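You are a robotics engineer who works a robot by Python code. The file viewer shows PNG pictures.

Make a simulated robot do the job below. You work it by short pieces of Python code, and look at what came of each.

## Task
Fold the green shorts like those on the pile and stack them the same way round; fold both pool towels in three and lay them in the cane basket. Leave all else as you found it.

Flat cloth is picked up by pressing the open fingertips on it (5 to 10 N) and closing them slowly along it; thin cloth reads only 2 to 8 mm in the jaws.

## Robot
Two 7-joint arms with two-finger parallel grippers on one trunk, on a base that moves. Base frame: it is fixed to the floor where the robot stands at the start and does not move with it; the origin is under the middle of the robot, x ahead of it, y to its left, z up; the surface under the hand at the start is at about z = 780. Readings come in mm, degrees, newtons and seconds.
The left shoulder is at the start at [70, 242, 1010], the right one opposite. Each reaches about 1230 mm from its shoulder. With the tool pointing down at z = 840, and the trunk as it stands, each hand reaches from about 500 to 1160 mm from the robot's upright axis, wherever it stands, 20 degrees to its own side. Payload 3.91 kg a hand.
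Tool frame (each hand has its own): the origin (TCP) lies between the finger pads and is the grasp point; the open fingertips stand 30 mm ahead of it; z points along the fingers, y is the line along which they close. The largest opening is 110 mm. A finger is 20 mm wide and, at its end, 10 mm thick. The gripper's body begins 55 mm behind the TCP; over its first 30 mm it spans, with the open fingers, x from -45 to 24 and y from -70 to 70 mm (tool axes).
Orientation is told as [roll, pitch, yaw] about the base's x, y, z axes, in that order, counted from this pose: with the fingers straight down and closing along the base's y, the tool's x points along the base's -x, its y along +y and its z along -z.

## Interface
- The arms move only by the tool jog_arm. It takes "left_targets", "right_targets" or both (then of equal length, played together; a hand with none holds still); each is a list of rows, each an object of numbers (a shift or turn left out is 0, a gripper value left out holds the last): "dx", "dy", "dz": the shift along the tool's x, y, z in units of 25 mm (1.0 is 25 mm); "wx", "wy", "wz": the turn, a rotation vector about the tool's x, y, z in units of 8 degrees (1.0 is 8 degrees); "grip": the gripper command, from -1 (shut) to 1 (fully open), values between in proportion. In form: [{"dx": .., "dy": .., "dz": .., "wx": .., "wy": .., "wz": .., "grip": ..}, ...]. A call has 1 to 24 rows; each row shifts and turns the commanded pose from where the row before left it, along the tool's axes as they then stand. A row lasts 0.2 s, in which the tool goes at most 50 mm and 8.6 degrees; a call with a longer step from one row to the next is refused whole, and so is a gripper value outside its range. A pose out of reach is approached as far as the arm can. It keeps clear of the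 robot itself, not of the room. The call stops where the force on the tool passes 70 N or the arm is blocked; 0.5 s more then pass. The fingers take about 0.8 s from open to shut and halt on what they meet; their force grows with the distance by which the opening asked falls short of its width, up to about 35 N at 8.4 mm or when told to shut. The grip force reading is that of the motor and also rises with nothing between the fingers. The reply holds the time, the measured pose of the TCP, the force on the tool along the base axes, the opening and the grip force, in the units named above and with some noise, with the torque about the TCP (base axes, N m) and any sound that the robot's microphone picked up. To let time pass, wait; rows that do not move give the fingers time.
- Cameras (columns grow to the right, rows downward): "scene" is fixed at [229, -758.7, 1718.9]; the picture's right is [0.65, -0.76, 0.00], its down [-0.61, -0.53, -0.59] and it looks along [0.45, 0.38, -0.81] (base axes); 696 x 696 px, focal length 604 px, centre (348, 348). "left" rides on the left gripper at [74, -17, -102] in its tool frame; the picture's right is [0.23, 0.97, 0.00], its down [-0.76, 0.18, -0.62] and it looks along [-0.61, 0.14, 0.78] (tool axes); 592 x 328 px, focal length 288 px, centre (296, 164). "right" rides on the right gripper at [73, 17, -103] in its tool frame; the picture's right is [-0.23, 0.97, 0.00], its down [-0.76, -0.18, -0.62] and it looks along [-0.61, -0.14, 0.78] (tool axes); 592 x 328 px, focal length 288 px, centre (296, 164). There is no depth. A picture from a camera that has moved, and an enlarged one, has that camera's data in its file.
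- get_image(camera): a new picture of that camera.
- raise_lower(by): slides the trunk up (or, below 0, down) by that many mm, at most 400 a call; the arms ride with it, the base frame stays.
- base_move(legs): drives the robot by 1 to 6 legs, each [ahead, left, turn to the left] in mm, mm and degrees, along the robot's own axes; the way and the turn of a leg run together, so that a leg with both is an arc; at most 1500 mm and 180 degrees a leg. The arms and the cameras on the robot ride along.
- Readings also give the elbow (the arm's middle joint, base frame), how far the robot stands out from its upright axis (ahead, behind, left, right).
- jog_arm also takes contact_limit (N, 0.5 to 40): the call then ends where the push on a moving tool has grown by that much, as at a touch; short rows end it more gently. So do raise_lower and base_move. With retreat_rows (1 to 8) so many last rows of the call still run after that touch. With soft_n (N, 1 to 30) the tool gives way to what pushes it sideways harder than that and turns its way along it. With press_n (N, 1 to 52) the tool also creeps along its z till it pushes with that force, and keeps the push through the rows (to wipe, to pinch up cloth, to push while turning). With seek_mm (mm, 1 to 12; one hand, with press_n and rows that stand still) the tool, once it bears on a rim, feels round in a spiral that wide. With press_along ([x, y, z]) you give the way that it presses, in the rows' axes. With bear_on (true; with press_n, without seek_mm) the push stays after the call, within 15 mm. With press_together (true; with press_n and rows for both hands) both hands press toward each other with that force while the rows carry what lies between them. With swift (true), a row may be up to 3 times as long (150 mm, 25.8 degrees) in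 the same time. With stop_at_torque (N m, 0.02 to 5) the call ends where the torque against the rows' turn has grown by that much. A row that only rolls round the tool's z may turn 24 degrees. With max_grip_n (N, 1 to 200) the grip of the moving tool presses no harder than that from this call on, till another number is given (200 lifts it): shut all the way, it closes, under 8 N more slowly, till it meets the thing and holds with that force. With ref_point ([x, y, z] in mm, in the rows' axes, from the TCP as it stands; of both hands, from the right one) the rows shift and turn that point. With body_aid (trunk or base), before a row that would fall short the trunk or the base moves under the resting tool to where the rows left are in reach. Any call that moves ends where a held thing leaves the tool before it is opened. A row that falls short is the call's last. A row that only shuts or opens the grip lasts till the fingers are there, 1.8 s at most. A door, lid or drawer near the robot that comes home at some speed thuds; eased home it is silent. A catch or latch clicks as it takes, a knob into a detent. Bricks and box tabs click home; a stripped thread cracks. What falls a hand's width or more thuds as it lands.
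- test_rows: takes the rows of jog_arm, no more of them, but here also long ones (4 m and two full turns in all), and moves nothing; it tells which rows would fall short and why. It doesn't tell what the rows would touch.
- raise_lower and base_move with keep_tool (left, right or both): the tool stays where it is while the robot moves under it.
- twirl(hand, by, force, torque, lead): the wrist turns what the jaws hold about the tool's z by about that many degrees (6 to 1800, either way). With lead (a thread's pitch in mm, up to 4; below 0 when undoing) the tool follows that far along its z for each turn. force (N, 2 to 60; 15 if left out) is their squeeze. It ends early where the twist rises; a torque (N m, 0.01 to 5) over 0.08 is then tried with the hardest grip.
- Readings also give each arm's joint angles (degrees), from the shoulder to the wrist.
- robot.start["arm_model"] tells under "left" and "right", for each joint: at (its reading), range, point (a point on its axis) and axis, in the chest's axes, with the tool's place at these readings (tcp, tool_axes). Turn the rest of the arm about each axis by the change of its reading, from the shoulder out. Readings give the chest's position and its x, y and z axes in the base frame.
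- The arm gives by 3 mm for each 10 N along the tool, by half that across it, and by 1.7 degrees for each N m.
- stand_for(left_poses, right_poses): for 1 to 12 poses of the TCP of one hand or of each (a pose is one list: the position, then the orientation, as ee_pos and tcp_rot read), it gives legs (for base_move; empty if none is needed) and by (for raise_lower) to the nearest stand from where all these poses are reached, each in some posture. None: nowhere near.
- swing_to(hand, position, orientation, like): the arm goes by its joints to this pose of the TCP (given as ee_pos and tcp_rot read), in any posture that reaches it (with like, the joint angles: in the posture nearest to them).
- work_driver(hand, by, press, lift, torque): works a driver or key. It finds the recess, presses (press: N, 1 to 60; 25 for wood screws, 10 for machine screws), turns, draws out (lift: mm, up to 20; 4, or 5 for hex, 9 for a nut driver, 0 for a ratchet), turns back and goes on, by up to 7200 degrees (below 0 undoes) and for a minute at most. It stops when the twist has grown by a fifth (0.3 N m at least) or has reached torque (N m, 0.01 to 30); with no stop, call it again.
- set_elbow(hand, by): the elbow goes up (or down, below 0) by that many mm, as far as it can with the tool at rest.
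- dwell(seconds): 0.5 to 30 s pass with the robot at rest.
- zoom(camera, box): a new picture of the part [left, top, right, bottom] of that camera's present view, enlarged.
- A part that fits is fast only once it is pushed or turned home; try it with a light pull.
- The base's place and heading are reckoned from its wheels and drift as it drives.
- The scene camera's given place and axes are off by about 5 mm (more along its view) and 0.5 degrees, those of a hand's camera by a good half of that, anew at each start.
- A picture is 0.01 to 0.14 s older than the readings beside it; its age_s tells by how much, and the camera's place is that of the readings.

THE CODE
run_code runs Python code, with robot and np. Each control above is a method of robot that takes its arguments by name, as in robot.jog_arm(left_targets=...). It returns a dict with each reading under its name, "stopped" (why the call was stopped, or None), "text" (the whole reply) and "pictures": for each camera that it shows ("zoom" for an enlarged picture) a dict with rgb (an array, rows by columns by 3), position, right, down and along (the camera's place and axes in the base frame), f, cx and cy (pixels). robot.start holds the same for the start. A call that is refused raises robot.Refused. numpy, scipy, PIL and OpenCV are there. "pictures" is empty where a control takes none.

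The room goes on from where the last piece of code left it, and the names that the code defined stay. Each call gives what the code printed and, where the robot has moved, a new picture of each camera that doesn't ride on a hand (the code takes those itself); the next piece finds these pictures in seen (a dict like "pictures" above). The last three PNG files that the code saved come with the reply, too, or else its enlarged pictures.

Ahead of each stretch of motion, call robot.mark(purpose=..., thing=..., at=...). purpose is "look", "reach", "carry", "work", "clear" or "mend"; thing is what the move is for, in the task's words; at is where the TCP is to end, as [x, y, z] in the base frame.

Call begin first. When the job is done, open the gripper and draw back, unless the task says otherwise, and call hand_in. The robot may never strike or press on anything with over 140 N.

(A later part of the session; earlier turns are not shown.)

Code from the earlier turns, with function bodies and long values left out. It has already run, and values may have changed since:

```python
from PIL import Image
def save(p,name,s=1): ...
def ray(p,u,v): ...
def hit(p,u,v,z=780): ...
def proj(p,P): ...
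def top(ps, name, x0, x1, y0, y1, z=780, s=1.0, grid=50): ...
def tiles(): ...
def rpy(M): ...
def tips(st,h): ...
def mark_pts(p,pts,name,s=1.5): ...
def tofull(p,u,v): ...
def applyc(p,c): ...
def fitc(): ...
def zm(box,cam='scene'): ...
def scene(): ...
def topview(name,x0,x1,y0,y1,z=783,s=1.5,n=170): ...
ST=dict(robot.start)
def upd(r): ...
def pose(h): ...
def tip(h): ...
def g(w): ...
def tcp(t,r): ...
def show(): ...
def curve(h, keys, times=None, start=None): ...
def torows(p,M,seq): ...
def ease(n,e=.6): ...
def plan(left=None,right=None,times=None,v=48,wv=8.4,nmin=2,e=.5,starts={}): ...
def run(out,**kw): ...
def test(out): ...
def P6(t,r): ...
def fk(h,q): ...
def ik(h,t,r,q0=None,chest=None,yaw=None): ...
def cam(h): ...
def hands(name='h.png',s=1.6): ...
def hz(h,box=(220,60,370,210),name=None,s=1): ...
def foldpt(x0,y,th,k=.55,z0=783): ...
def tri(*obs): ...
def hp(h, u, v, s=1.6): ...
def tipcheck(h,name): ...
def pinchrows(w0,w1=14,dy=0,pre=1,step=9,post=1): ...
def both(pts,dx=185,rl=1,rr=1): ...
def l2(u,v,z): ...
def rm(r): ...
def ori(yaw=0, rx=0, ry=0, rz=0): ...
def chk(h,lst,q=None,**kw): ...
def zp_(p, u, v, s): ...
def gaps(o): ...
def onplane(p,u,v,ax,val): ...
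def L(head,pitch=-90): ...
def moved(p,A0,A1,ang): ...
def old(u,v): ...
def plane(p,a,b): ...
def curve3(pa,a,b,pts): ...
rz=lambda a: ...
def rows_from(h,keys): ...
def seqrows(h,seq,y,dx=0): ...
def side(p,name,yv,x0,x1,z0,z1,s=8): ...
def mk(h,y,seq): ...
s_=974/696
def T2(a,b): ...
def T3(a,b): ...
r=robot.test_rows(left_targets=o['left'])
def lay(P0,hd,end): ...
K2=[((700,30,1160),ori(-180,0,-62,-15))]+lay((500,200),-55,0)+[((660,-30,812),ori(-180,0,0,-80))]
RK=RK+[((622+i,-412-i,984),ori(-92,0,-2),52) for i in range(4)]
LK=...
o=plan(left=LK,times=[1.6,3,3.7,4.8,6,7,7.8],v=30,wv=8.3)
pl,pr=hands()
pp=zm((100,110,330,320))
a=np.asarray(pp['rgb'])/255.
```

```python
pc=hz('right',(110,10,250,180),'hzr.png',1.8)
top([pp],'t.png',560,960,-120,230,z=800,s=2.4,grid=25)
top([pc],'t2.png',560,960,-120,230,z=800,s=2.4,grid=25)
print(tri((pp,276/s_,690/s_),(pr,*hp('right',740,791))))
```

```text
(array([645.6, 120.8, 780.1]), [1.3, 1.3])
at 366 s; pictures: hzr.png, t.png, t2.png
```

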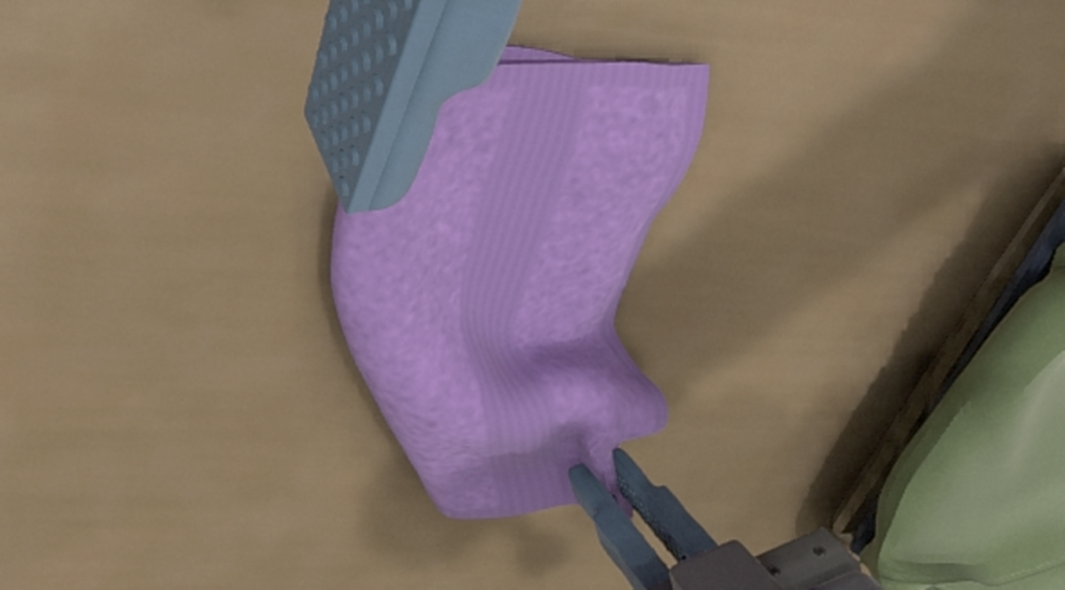

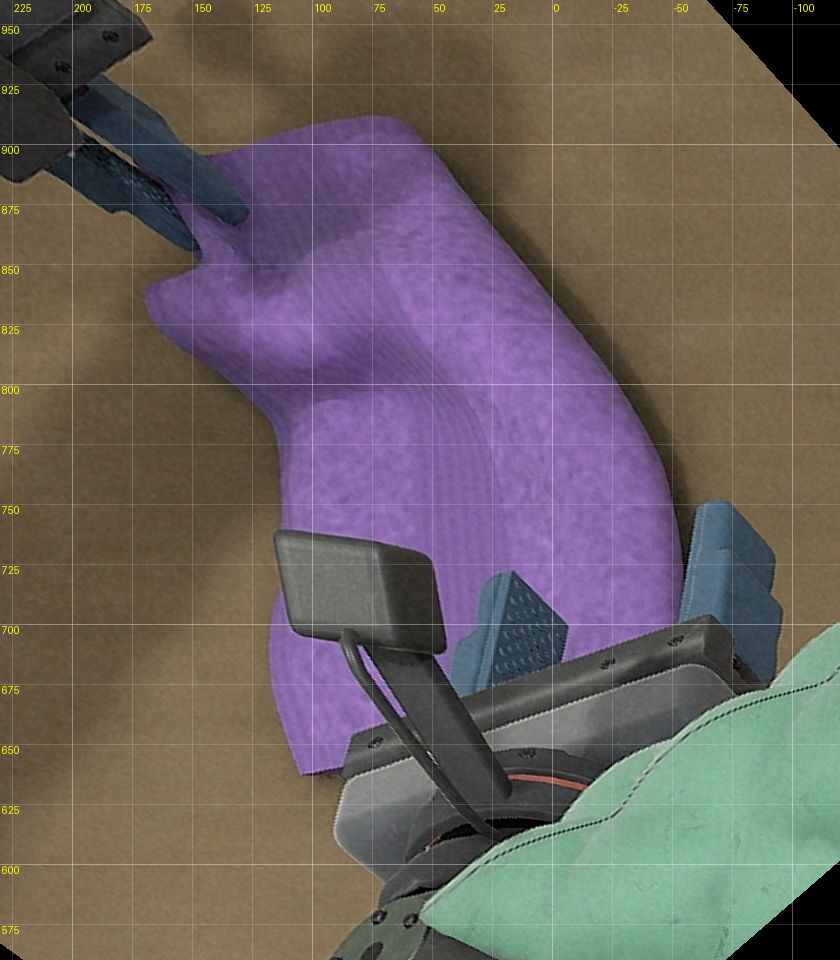

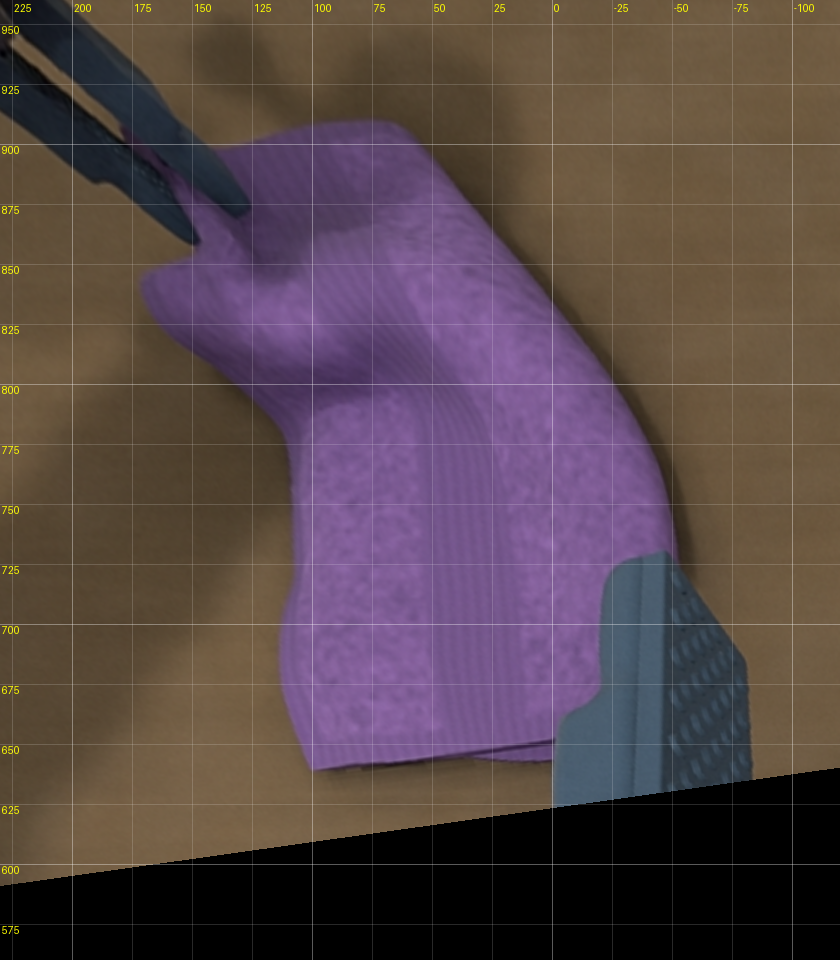

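```python
LK=[((872,122,814),ori(-180,0,-3,22)),((900,112,808),ori(-180,0,-3,8))]
RK=[((640,-80,950),ori(-180,0,-32,8),60),((690,62,850),ori(-180,0,0,0),60)]
chk('right',[k[:2] for k in RK]);chk('left',LK)
o=plan(left=LK,right=RK,v=36,wv=8);print(len(o['left']));test(o);gaps(o)
robot.mark(purpose='mend',thing='purple pool towel: straighten it and take its other corner',at=[690,62,880])
run(o);show()
ps=scene();pl,pr=hands()
pp=zm((130,140,310,320));a=np.asarray(pp['rgb'])/255.;Image.fromarray((255*a**.8).astype(np.uint8)).resize((974,974),Image.LANCZOS).save('z.png')
```

```text
right [640 -80 950] [   0.   32. -172.] err 0.0 [  78.   -3.  -93.  108. -134.   94.   93.] elbow [ 600. -591. 1130.]
right [690  62 850] [   0.    0. -180.] err 0.0 [  67.  -21.  -85.   68. -115.   94.   78.] elbow [ 554. -419. 1053.]
left [872 122 814] [   0.    3. -158.] err 0.0 [  86.   67. -107.   92.   85.  -68. -123.] elbow [ 453.  347. 1210.]
left [900 112 808] [   0.    3. -172.] err 0.0 [  86.   64. -107.   88.   86.  -67. -139.] elbow [ 475.  330. 1205.]
13
13 rows: every row is in reach
[458. 442. 423. 400. 376. 350. 323. 298. 275. 255. 239. 228. 220.]
t 368.8 stopped None
left tip [899.7 111.9 807.8] rot [0.1, 2.6, -171.9] F [-0.3, 0.5, -0.4] w 8.6 gf 25.6 q [85.5, 65.2, -105.6, 89.2, 85.8, -68.0, -137.9] el [465.0, 330.0, 1209.0]
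right tip [691.   61.9 850.7] rot [0.1, 0.1, -179.8] F [-0.2, 0.1, 0.4] w 59.8 gf 0.0 q [70.8, -20.3, -87.9, 69.4, -110.7, 91.4, 80.2] el [562.0, -431.0, 1078.0]
at 369 s; pictures: scene, h.png, z.png
```

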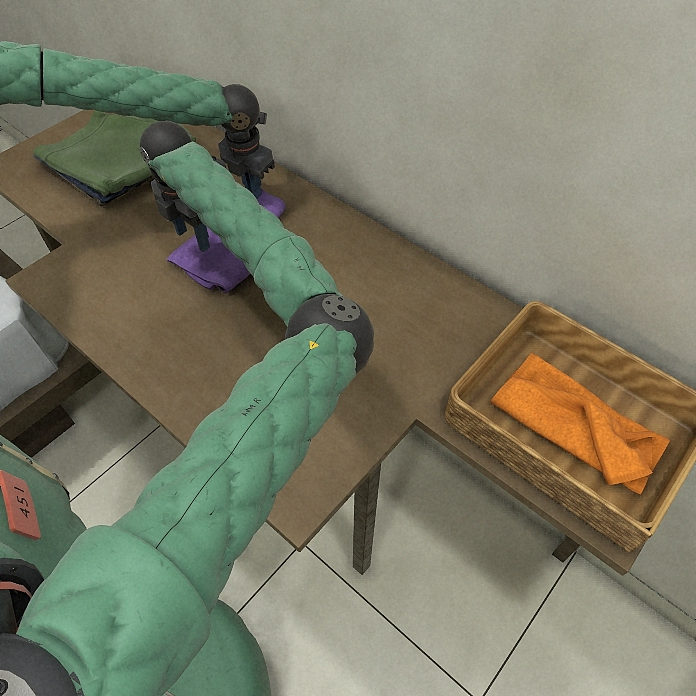

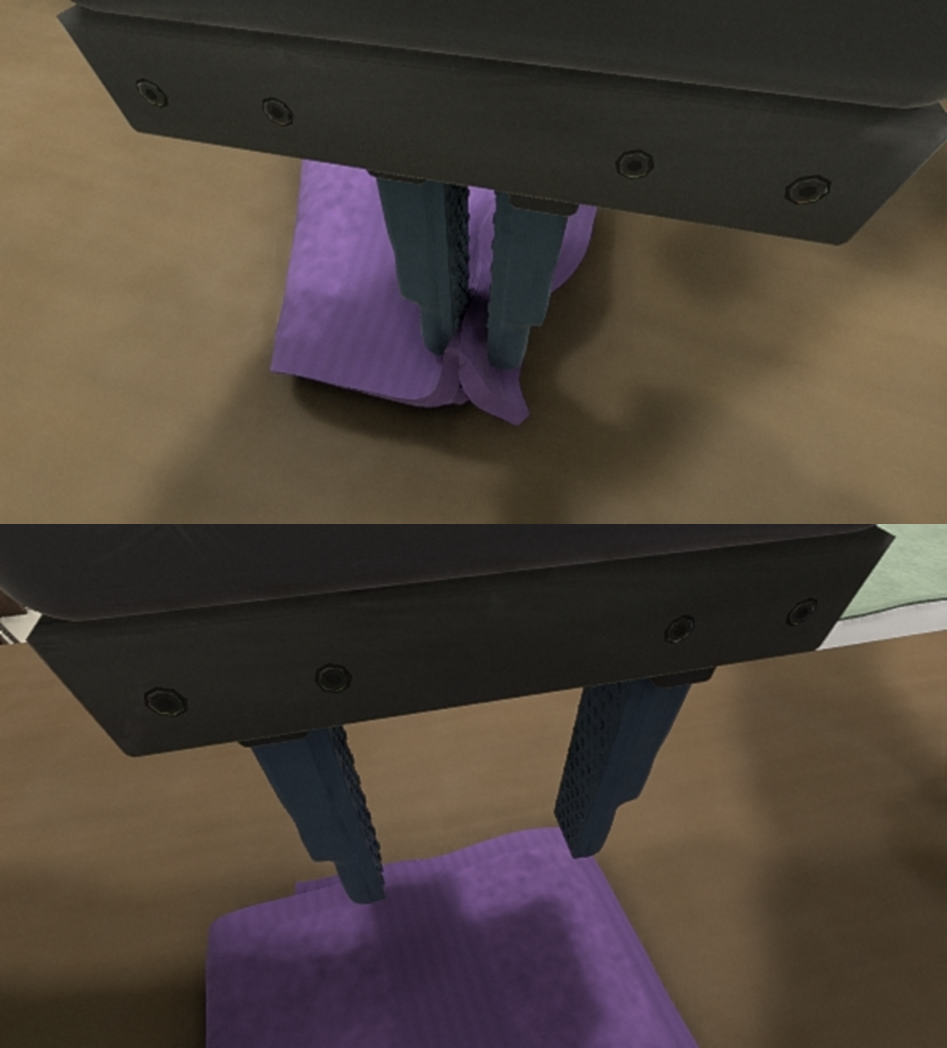

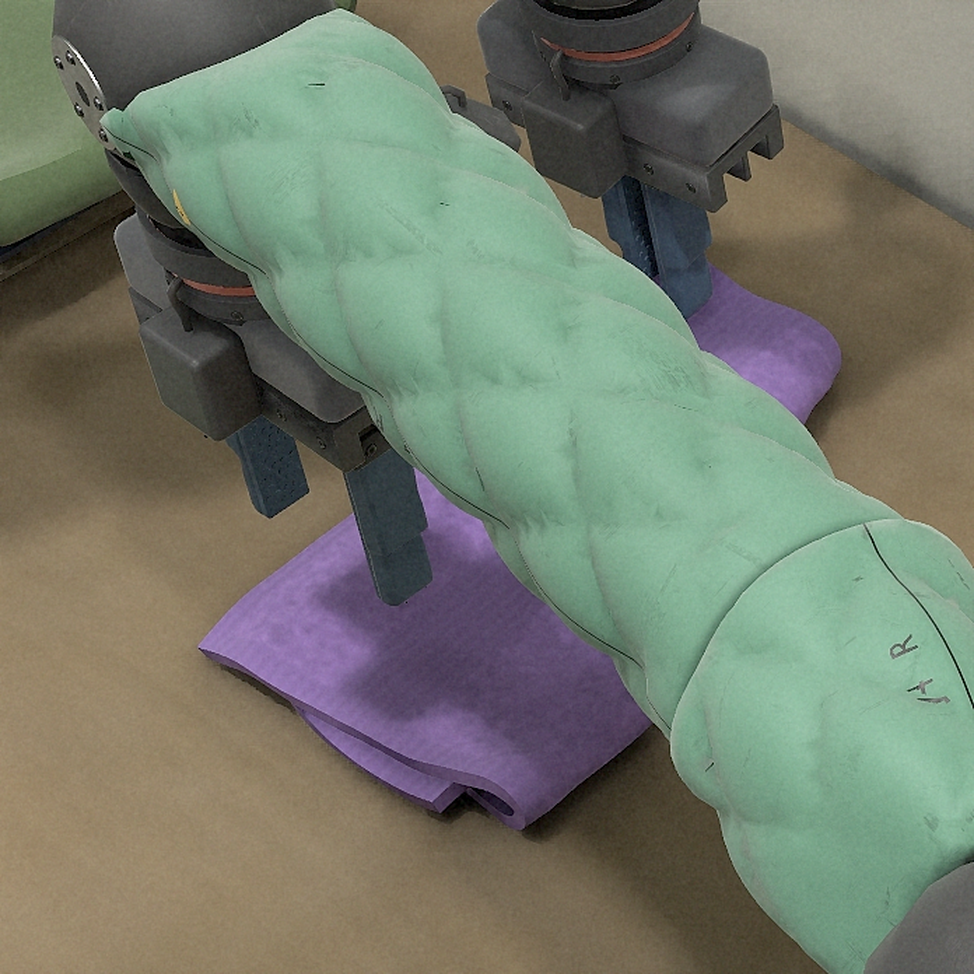

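```python
pq=zm((160,235,250,300));a=np.asarray(pq['rgb'])/255.;Image.fromarray((255*a**.7).astype(np.uint8)).resize((974,974),Image.LANCZOS).save('z.png')
def T4(a,b): return tri((pp,a[0]/s_,a[1]/s_),(pr,*hp('right',*b)))
print('inner corner',T4((437,797),(297,882)),'far fold top',T4((520,800),(213,920)))
print([hit(pp,198/s_,648/s_,z).round().tolist() for z in(790,800,810)],[hit(pr,*hp('right',u,v),802).round().tolist() for u,v in((555,828),(600,865),(650,960),(697,1040),(205,1040))])
pc=hz('right',(150,0,480,160),'hzr.png',1.8);pa=hz('left',(190,40,440,220),'hzl.png',1.8)
```

```text
inner corner (array([655.7, -11.8, 794.7]), [2.2, 2.2]) far fold top (array([670.5, -42.7, 802.9]), [2.6, 2.6])
[[650.0, 118.0, 790.0], [645.0, 109.0, 800.0], [641.0, 99.0, 810.0]] [[657.0, 110.0, 802.0], [680.0, 123.0, 802.0], [723.0, 125.0, 802.0], [752.0, 129.0, 802.0], [713.0, -39.0, 802.0]]
at 369 s; pictures: z.png, hzr.png, hzl.png
```

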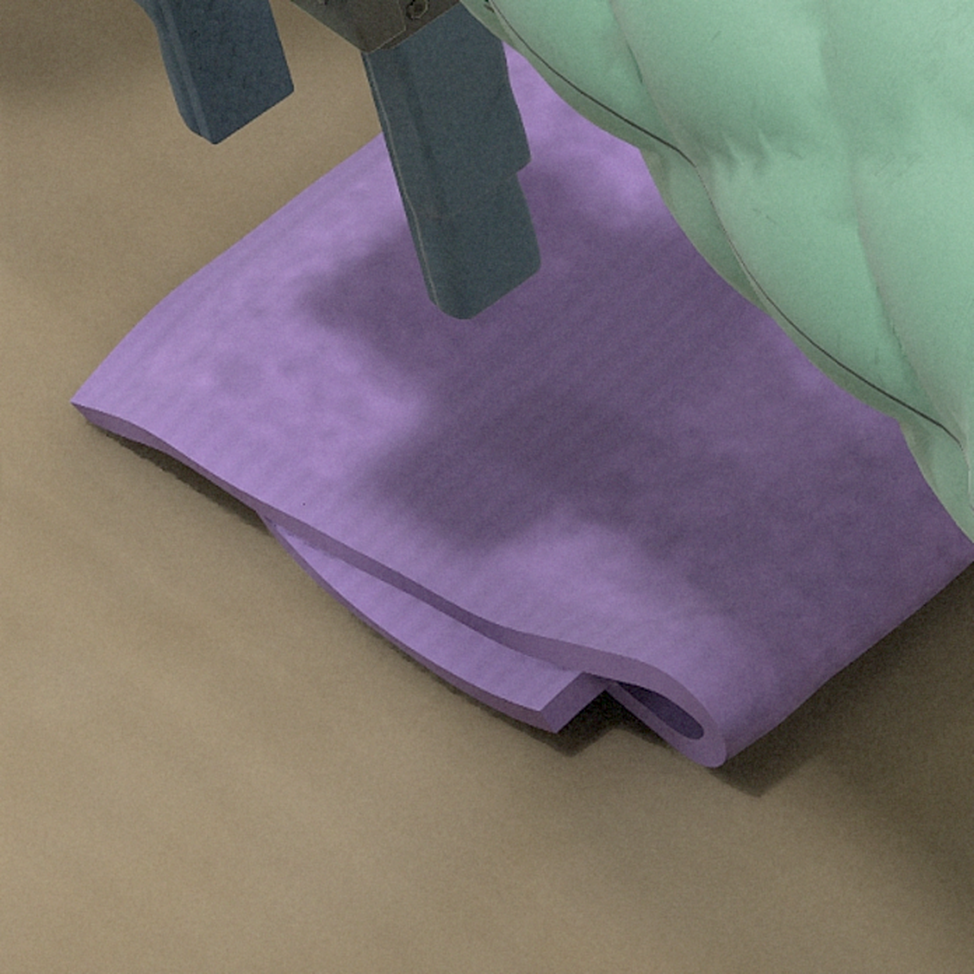

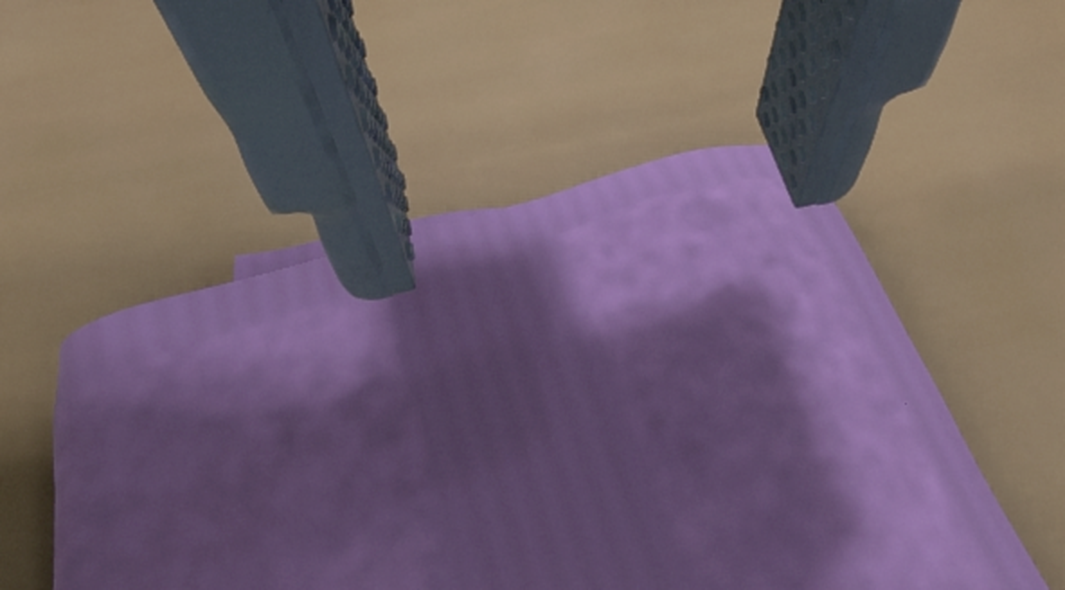

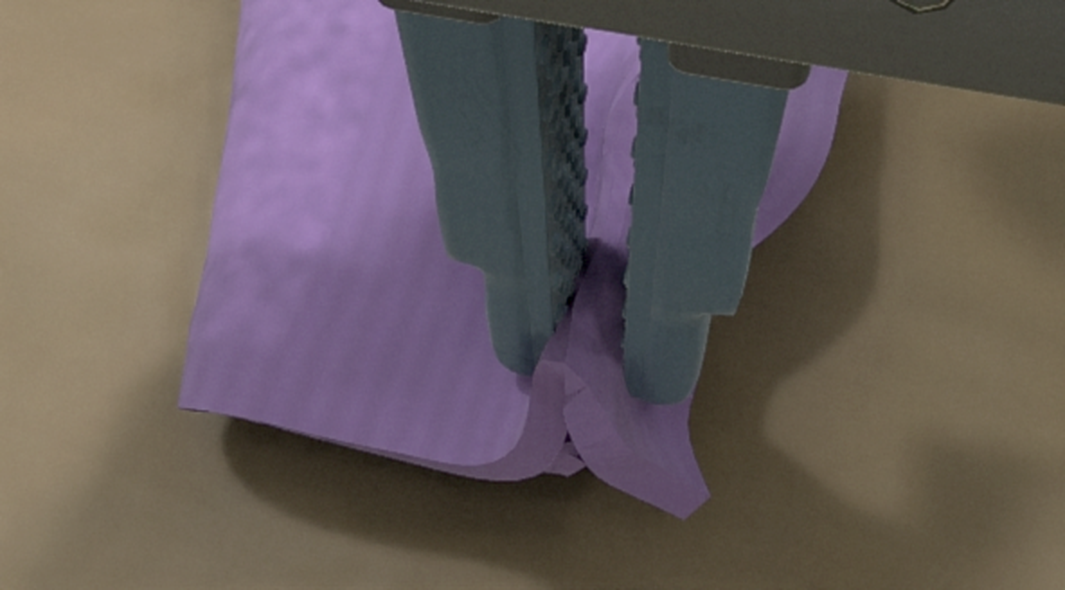

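```python
o=plan(right=[((695,76,828),ori(-180,0,0,3),56),((696,78,806),ori(-180,0,0,4),56)],v=18)
run(o)
rows=[{}]*6+pinchrows(56,24,dy=19,step=7,post=2)
upd(robot.jog_arm(right_targets=rows,press_n=8));show()
ps=scene();pl,pr=hands()
print(np.linalg.norm(tip('left')-tip('right')))
chk('right',[((700,-15,900),ori(-90)),((560,-15,795),ori(-90)),((520,-15,795),ori(-90))])
chk('left',[((700,197,900),ori(-90)),((560,197,795),ori(-90)),((520,197,795),ori(-90))])
```

```text
t 373.2 stopped None
left tip [899.8 111.8 807.8] rot [0.1, 2.6, -171.9] F [-0.2, 0.8, -0.8] w 8.6 gf 25.7 q [85.4, 65.2, -105.6, 89.1, 85.8, -67.9, -137.9] el [466.0, 330.0, 1210.0]
right tip [694.7  53.4 803.7] rot [0.1, 0.0, -178.0] F [0.0, 0.1, 0.0] w 0.0 gf 27.5 q [69.6, -19.8, -91.7, 67.6, -110.3, 87.3, 77.5] el [559.0, -435.0, 1066.0]
213.24491525326152
right [700 -15 900] [  0.   0. -90.] err 0.0 [  79.  -12.  -91.   79. -101.   89.   -8.] elbow [ 599. -505. 1137.]
right [560 -15 795] [  0.   0. -90.] err 0.0 [  71.  -11.  -99.   92. -109.   86.    6.] elbow [ 580. -512. 1066.]
right [520 -15 795] [  0.   0. -90.] err 0.0 [  70.  -11. -100.   96. -110.   86.   11.] elbow [ 578. -510. 1060.]
left [700 197 900] [  0.   0. -90.] err 0.0 [  89.   89. -102.  113.   84.  -78.  -57.] elbow [ 272.  433. 1227.]
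left [560 197 795] [  0.   0. -90.] err 0.0 [  82.   98. -111.  124.   74.  -66.  -52.] elbow [ 182.  447. 1228.]
left [520 197 795] [  0.   0. -90.] err 0.0 [  81.  102. -112.  128.   71.  -65.  -52.] elbow [ 146.  448. 1233.]
at 373 s; pictures: scene, h.png
```

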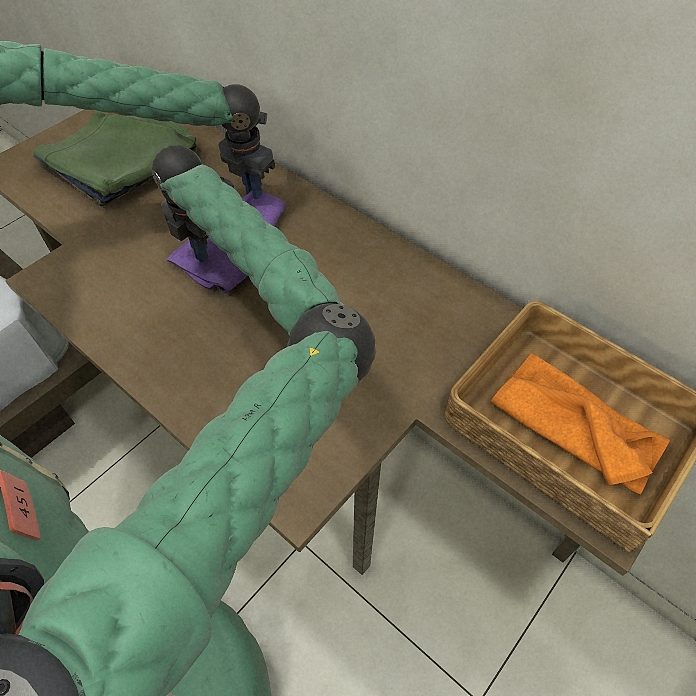

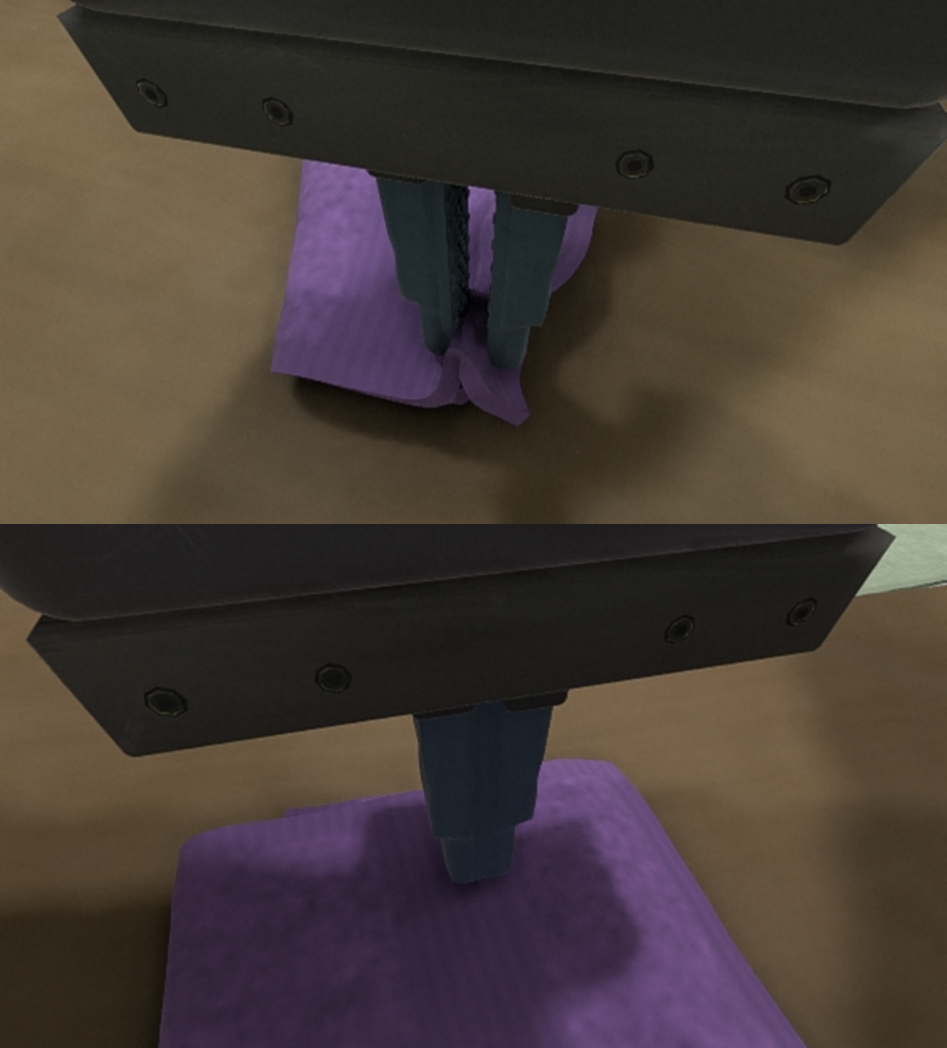

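```python
print(ST['text'][:1500])
print(robot.test_rows(right_targets=[{'dz':0.3},{'dz':0.3},{'dy':-1.0},{'dz':0.2}])['text'])
```

```text
clock: 373.2
left_ee_pos: [898.4, 111.7, 837.8]
left_tcp_rot: [0.1, 2.6, -171.9]
left_contact_force: [-0.2, 0.8, -0.8]
left_mean force: [-0.36, 0.46, -0.73]
left_ft_torque: [-0.12, 0.01, 0.13]
left_width: 8.6
left_grasp_force: 25.7
left_joint angles: [85.4, 65.2, -105.6, 89.1, 85.8, -67.9, -137.9]
left_elbow: [466.0, 330.0, 1210.0]
right_ee_pos: [694.7, 53.5, 833.7]
right_tcp_rot: [0.1, 0.0, -178.0]
right_contact_force: [0.0, 0.1, 0.0]
right_mean force: [-0.03, 0.25, 0.05]
right_ft_torque: [-0.01, 0.0, 0.02]
right_width: 0.0
right_grasp_force: 27.5
right_joint angles: [69.6, -19.8, -91.7, 67.6, -110.3, 87.3, 77.5]
right_elbow: [559.0, -435.0, 1066.0]
right joints allow a turn about the tool's z of: [100.0, -250.0]
trunk travel left (down, up): [-685.0, 255.0]
robot x, y, heading: [32.0, -333.3, -8.6]
stands out: [880.0, 270.0, 810.0, 320.0]
chest position: [46.7, -324.1, 1239.8]
chest axes: [[0.9887, -0.1497, -0.0094], [0.1496, 0.9887, -0.007], [0.0103, 0.0055, 0.9999]]
right hand would fall short: row 3 (row 3: joint 2 at its end (1 is at the shoulder); short by 13.0 mm and 0.0 degrees; the last pose is in reach with the trunk moved by -150.0 mm; with body_aid the robot looks for a place from which the rows are in reach)
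at 373 s; pictures: scene
```

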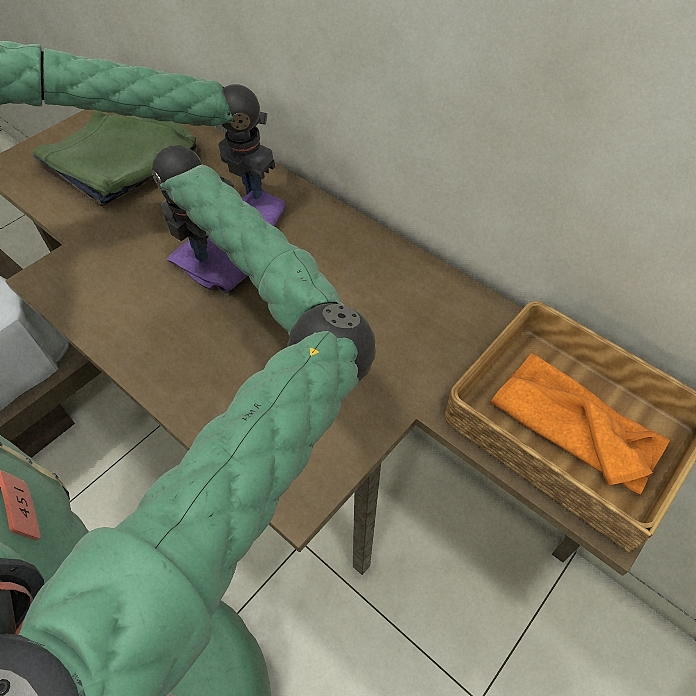

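```python
robot.mark(purpose='mend',thing='purple pool towel: pinch its other corner',at=[696,59,820])
r=upd(robot.raise_lower(by=-150,keep_tool='both'));show()
o=plan(right=[((695,64,822),ori(-180,0,0,3),56),((696,78,816),ori(-180,0,0,4),56),((696,78,806),ori(-180,0,0,4),56)],v=10)
print(robot.test_rows(right_targets=o['right']+[{'dz':.7}])['text'])
```

```text
t 376.1 stopped None
left tip [899.2 111.7 808.1] rot [0.1, 2.6, -171.9] F [-0.3, 0.3, -0.4] w 8.6 gf 25.5 q [96.5, 68.0, -103.8, 93.2, 89.7, -79.8, -138.2] el [445.0, 346.0, 1107.0]
right tip [694.7  53.9 804.2] rot [0.1, 0.0, -177.9] F [-0.1, 0.1, -0.1] w 0.0 gf 27.3 q [77.9, -19.7, -83.8, 72.4, -104.6, 95.9, 80.0] el [580.0, -439.0, 989.0]
every row is in reach
at 376 s; pictures: scene
```

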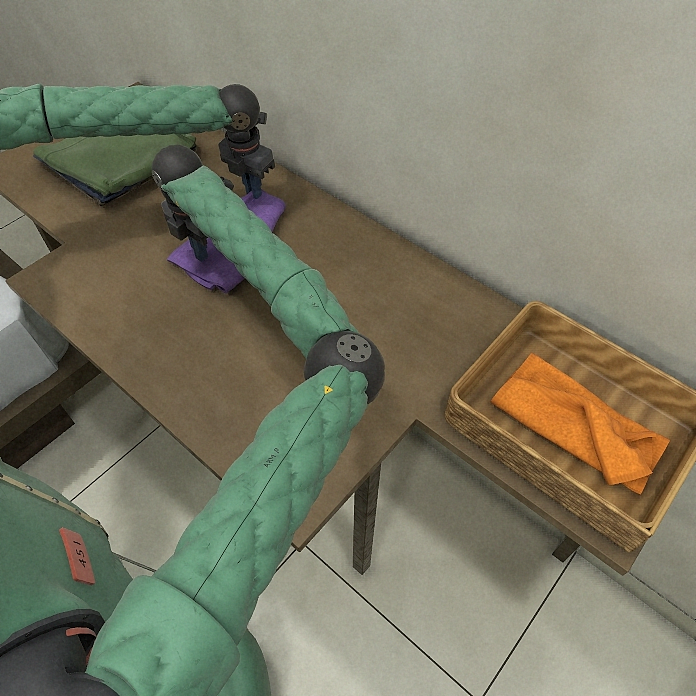

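```python
o=plan(right=[((695,62,820),ori(-180,0,0,3),56),((696,78,816),ori(-180,0,0,4),56),((696,78,797),ori(-180,0,0,4),56)],v=10)
o['right'][0].pop('grip',None)
run(o)
upd(robot.jog_arm(right_targets=[{}]*5,press_n=8));show()
if ST['right_contact_force'][2]>4 and tip('right')[1]>72:
    upd(robot.jog_arm(right_targets=pinchrows(56,24,dy=19,step=7,post=2),press_n=8));show()
ps=scene();pl,pr=hands()
print(np.linalg.norm(tip('left')-tip('right')))
```

```text
t 380.1 stopped None
left tip [899.4 111.7 808. ] rot [0.1, 2.6, -171.9] F [-0.2, 0.6, -0.2] w 8.6 gf 25.7 q [96.5, 68.0, -103.8, 93.1, 89.7, -79.8, -138.3] el [445.0, 345.0, 1107.0]
right tip [696.3  77.6 789.1] rot [0.2, -0.1, -176.3] F [-0.7, -1.3, 6.4] w 55.8 gf 0.0 q [80.0, -22.4, -87.6, 68.0, -101.4, 92.1, 77.7] el [576.0, -415.0, 1005.0]
t 382.4 stopped None
left tip [899.3 111.7 808. ] rot [0.1, 2.6, -171.9] F [-1.3, 0.3, -0.6] w 8.6 gf 25.1 q [96.5, 68.0, -103.8, 93.1, 89.8, -79.8, -138.3] el [445.0, 345.0, 1106.0]
right tip [697.6  58.5 789.8] rot [-0.4, 0.3, -176.2] F [1.0, 0.9, 7.8] w 12.2 gf 33.9 q [80.0, -19.9, -87.5, 71.3, -101.6, 91.7, 78.3] el [583.0, -438.0, 1004.0]
209.31336100814772
at 382 s; pictures: scene, h.png
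```

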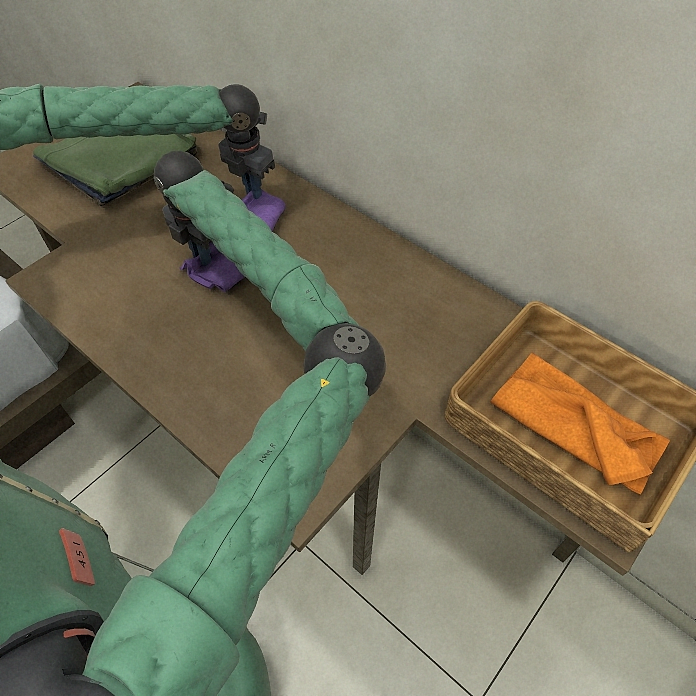

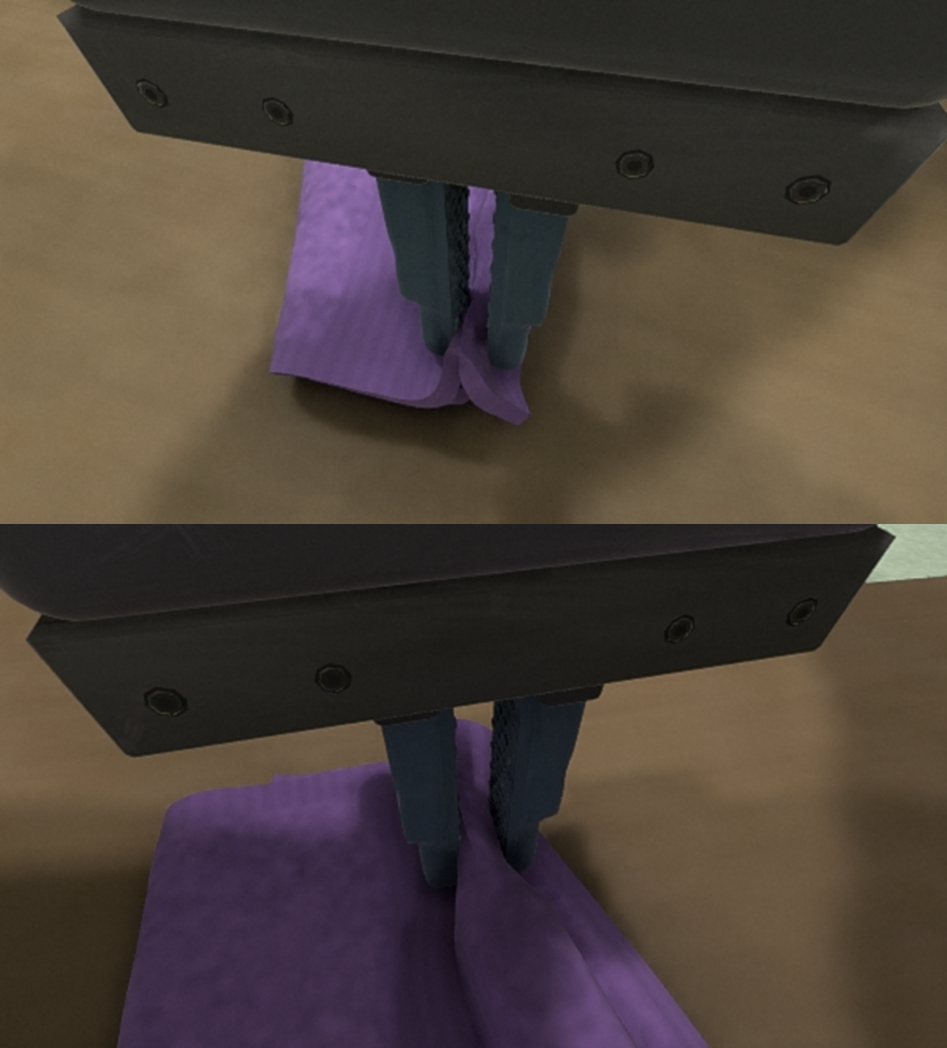

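```python
def pair(c,hd,z,gap=208,yawl=None,ry=0):
    u=np.array([np.cos(np.radians(hd)),np.sin(np.radians(hd))]);c=np.array(c,float);y=hd-180 if yawl is None else yawl
    return ((*(c+u*gap/2),z),ori(y,0,ry)),((*(c-u*gap/2),z),ori(y,0,ry))
ks=[pair((795,78),19,850,yawl=-167),pair((775,68),38,905,yawl=-145),pair((745,70),66,930,yawl=-115),pair((722,80),90,932)]
o=plan(left=[k[0] for k in ks],right=[k[1] for k in ks],times=[1.2,2.4,3.6,4.7],v=30,wv=7.5);print(len(o['left']));test(o);gaps(o)
robot.mark(purpose='mend',thing='purple pool towel: turn it square and lay it flat',at=[570,-24,825])
run(o);show()
ps=scene();pl,pr=hands()
pp=zm((110,110,330,330));a=np.asarray(pp['rgb'])/255.;Image.fromarray((255*a**.8).astype(np.uint8)).resize((974,974),Image.LANCZOS).save('z.png')
pa=hz('left',(190,0,410,150),'hzl.png',1.8)
```

```text
20
20 rows: every row is in reach
[209. 209. 209. 208. 208. 208. 208. 207. 208. 208. 208. 208. 209. 209.
 207. 206. 205. 206. 207. 208.]
t 386.9 stopped None
left tip [721.5 184.2 931. ] rot [0.3, 0.0, -90.6] F [0.3, -0.2, -1.1] w 8.3 gf 23.2 q [103.6, 87.7, -96.4, 112.7, 92.6, -96.0, -56.9] el [277.0, 423.0, 1102.0]
right tip [722.2 -23.4 928.8] rot [-0.3, -0.2, -89.9] F [0.1, 0.4, -0.3] w 11.5 gf 32.2 q [88.8, -12.0, -81.6, 78.5, -93.1, 98.1, -8.5] el [604.0, -512.0, 1087.0]
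at 387 s; pictures: scene, h.png, z.png, hzl.png
```

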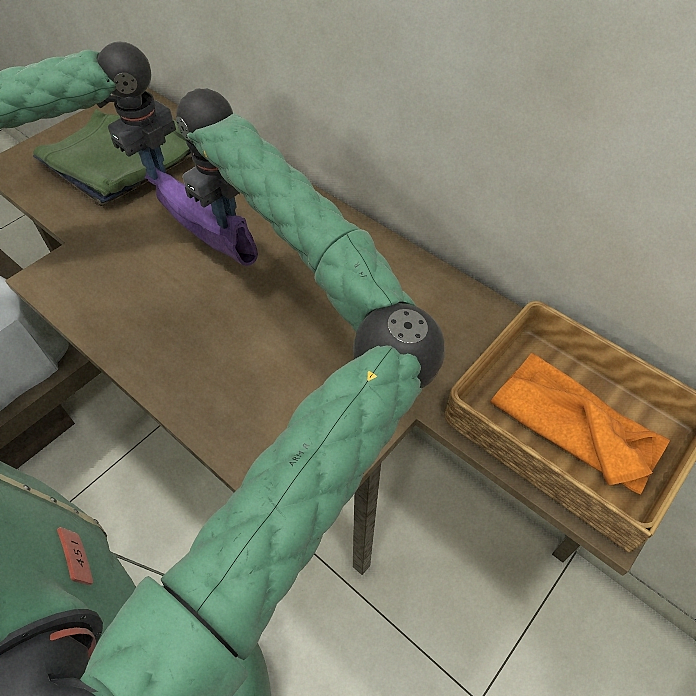

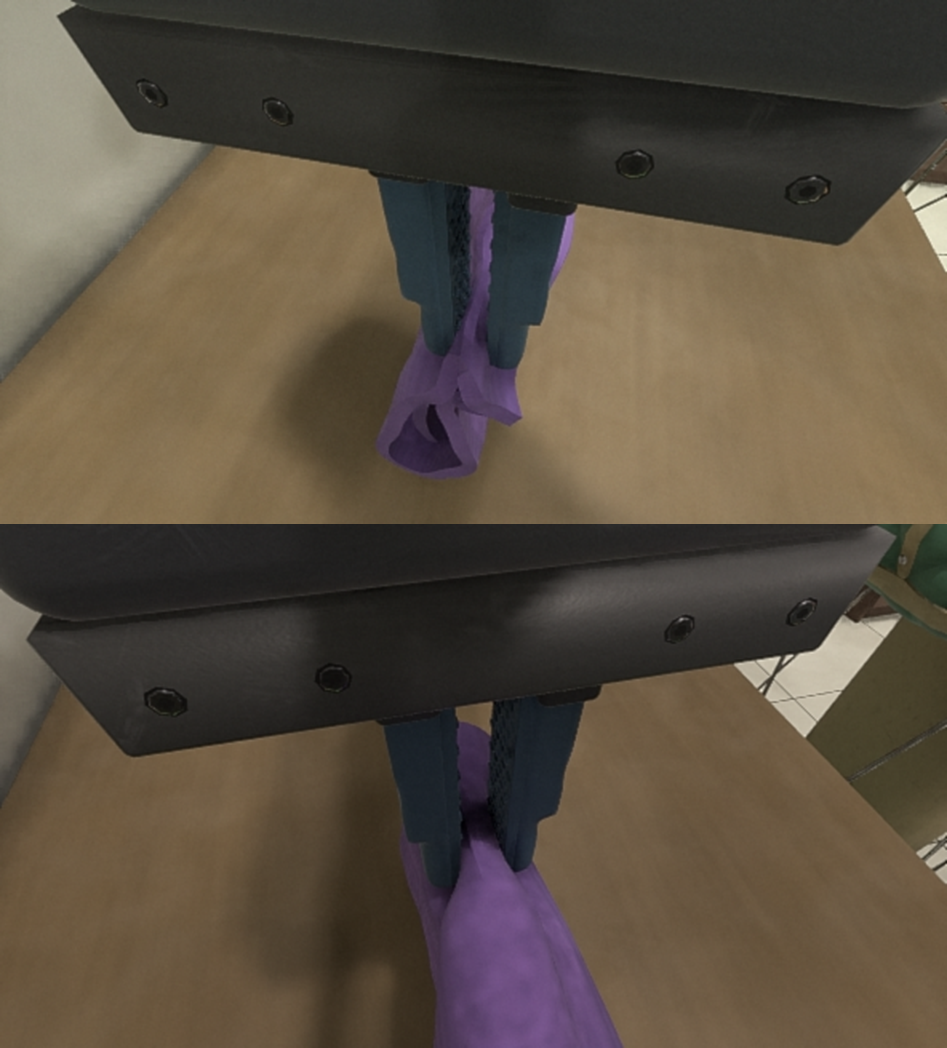

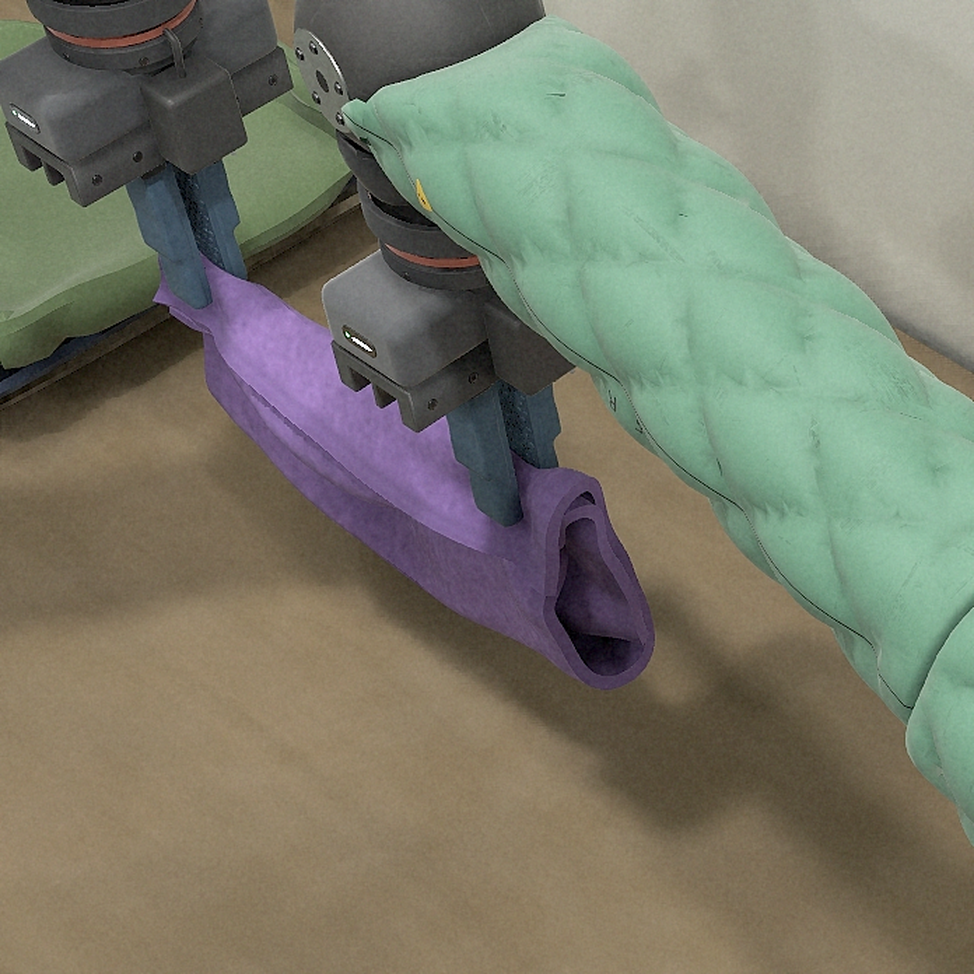

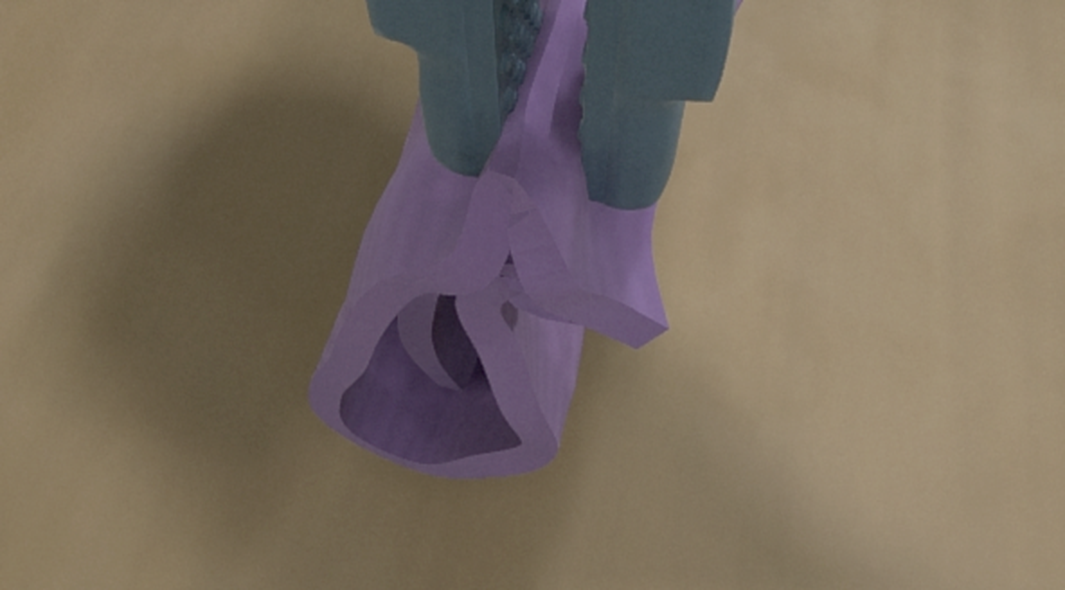

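```python
pth=[(714,903),(690,878),(652,845),(612,816),(580,801),(566,797)]
LK=[((x,184,z),ori(-90)) for x,z in pth];RK=[((x,-23.5,z),ori(-90)) for x,z in pth]
o=plan(left=LK,right=RK,v=22);print(len(o['left']));test(o);run(o)
ws=[18,25,32,39,46,53,58,62]
rows=[{}]*6+[{'grip':g(w),'dy':-d/25} for w,d in zip(ws,[2,4,4,4,4,4,4,3])]+[{}]*2
upd(robot.jog_arm(left_targets=rows,right_targets=rows,press_n=7));show()
ps=scene();pl,pr=hands()
pp=zm((70,150,290,370));a=np.asarray(pp['rgb'])/255.;Image.fromarray((255*a**.8).astype(np.uint8)).resize((974,974),Image.LANCZOS).save('z.png')
pa=hz('left',(170,0,450,150),'hzl.png',1.8)
```

```text
13
13 rows: every row is in reach
t 393.8 stopped None
left tip [538.  183.3 791.7] rot [0.5, 0.1, -89.6] F [1.4, 0.2, 4.5] w 62.3 gf 1.4 q [98.2, 106.4, -106.1, 132.9, 81.9, -85.1, -53.7] el [104.0, 439.0, 1061.0]
right tip [537.5 -23.5 788.6] rot [0.4, 0.0, -90.2] F [0.4, -0.8, 5.7] w 62.6 gf 0.5 q [80.2, -10.6, -91.0, 100.2, -100.2, 92.4, 12.3] el [598.0, -524.0, 999.0]
at 394 s; pictures: scene, h.png, z.png, hzl.png
```

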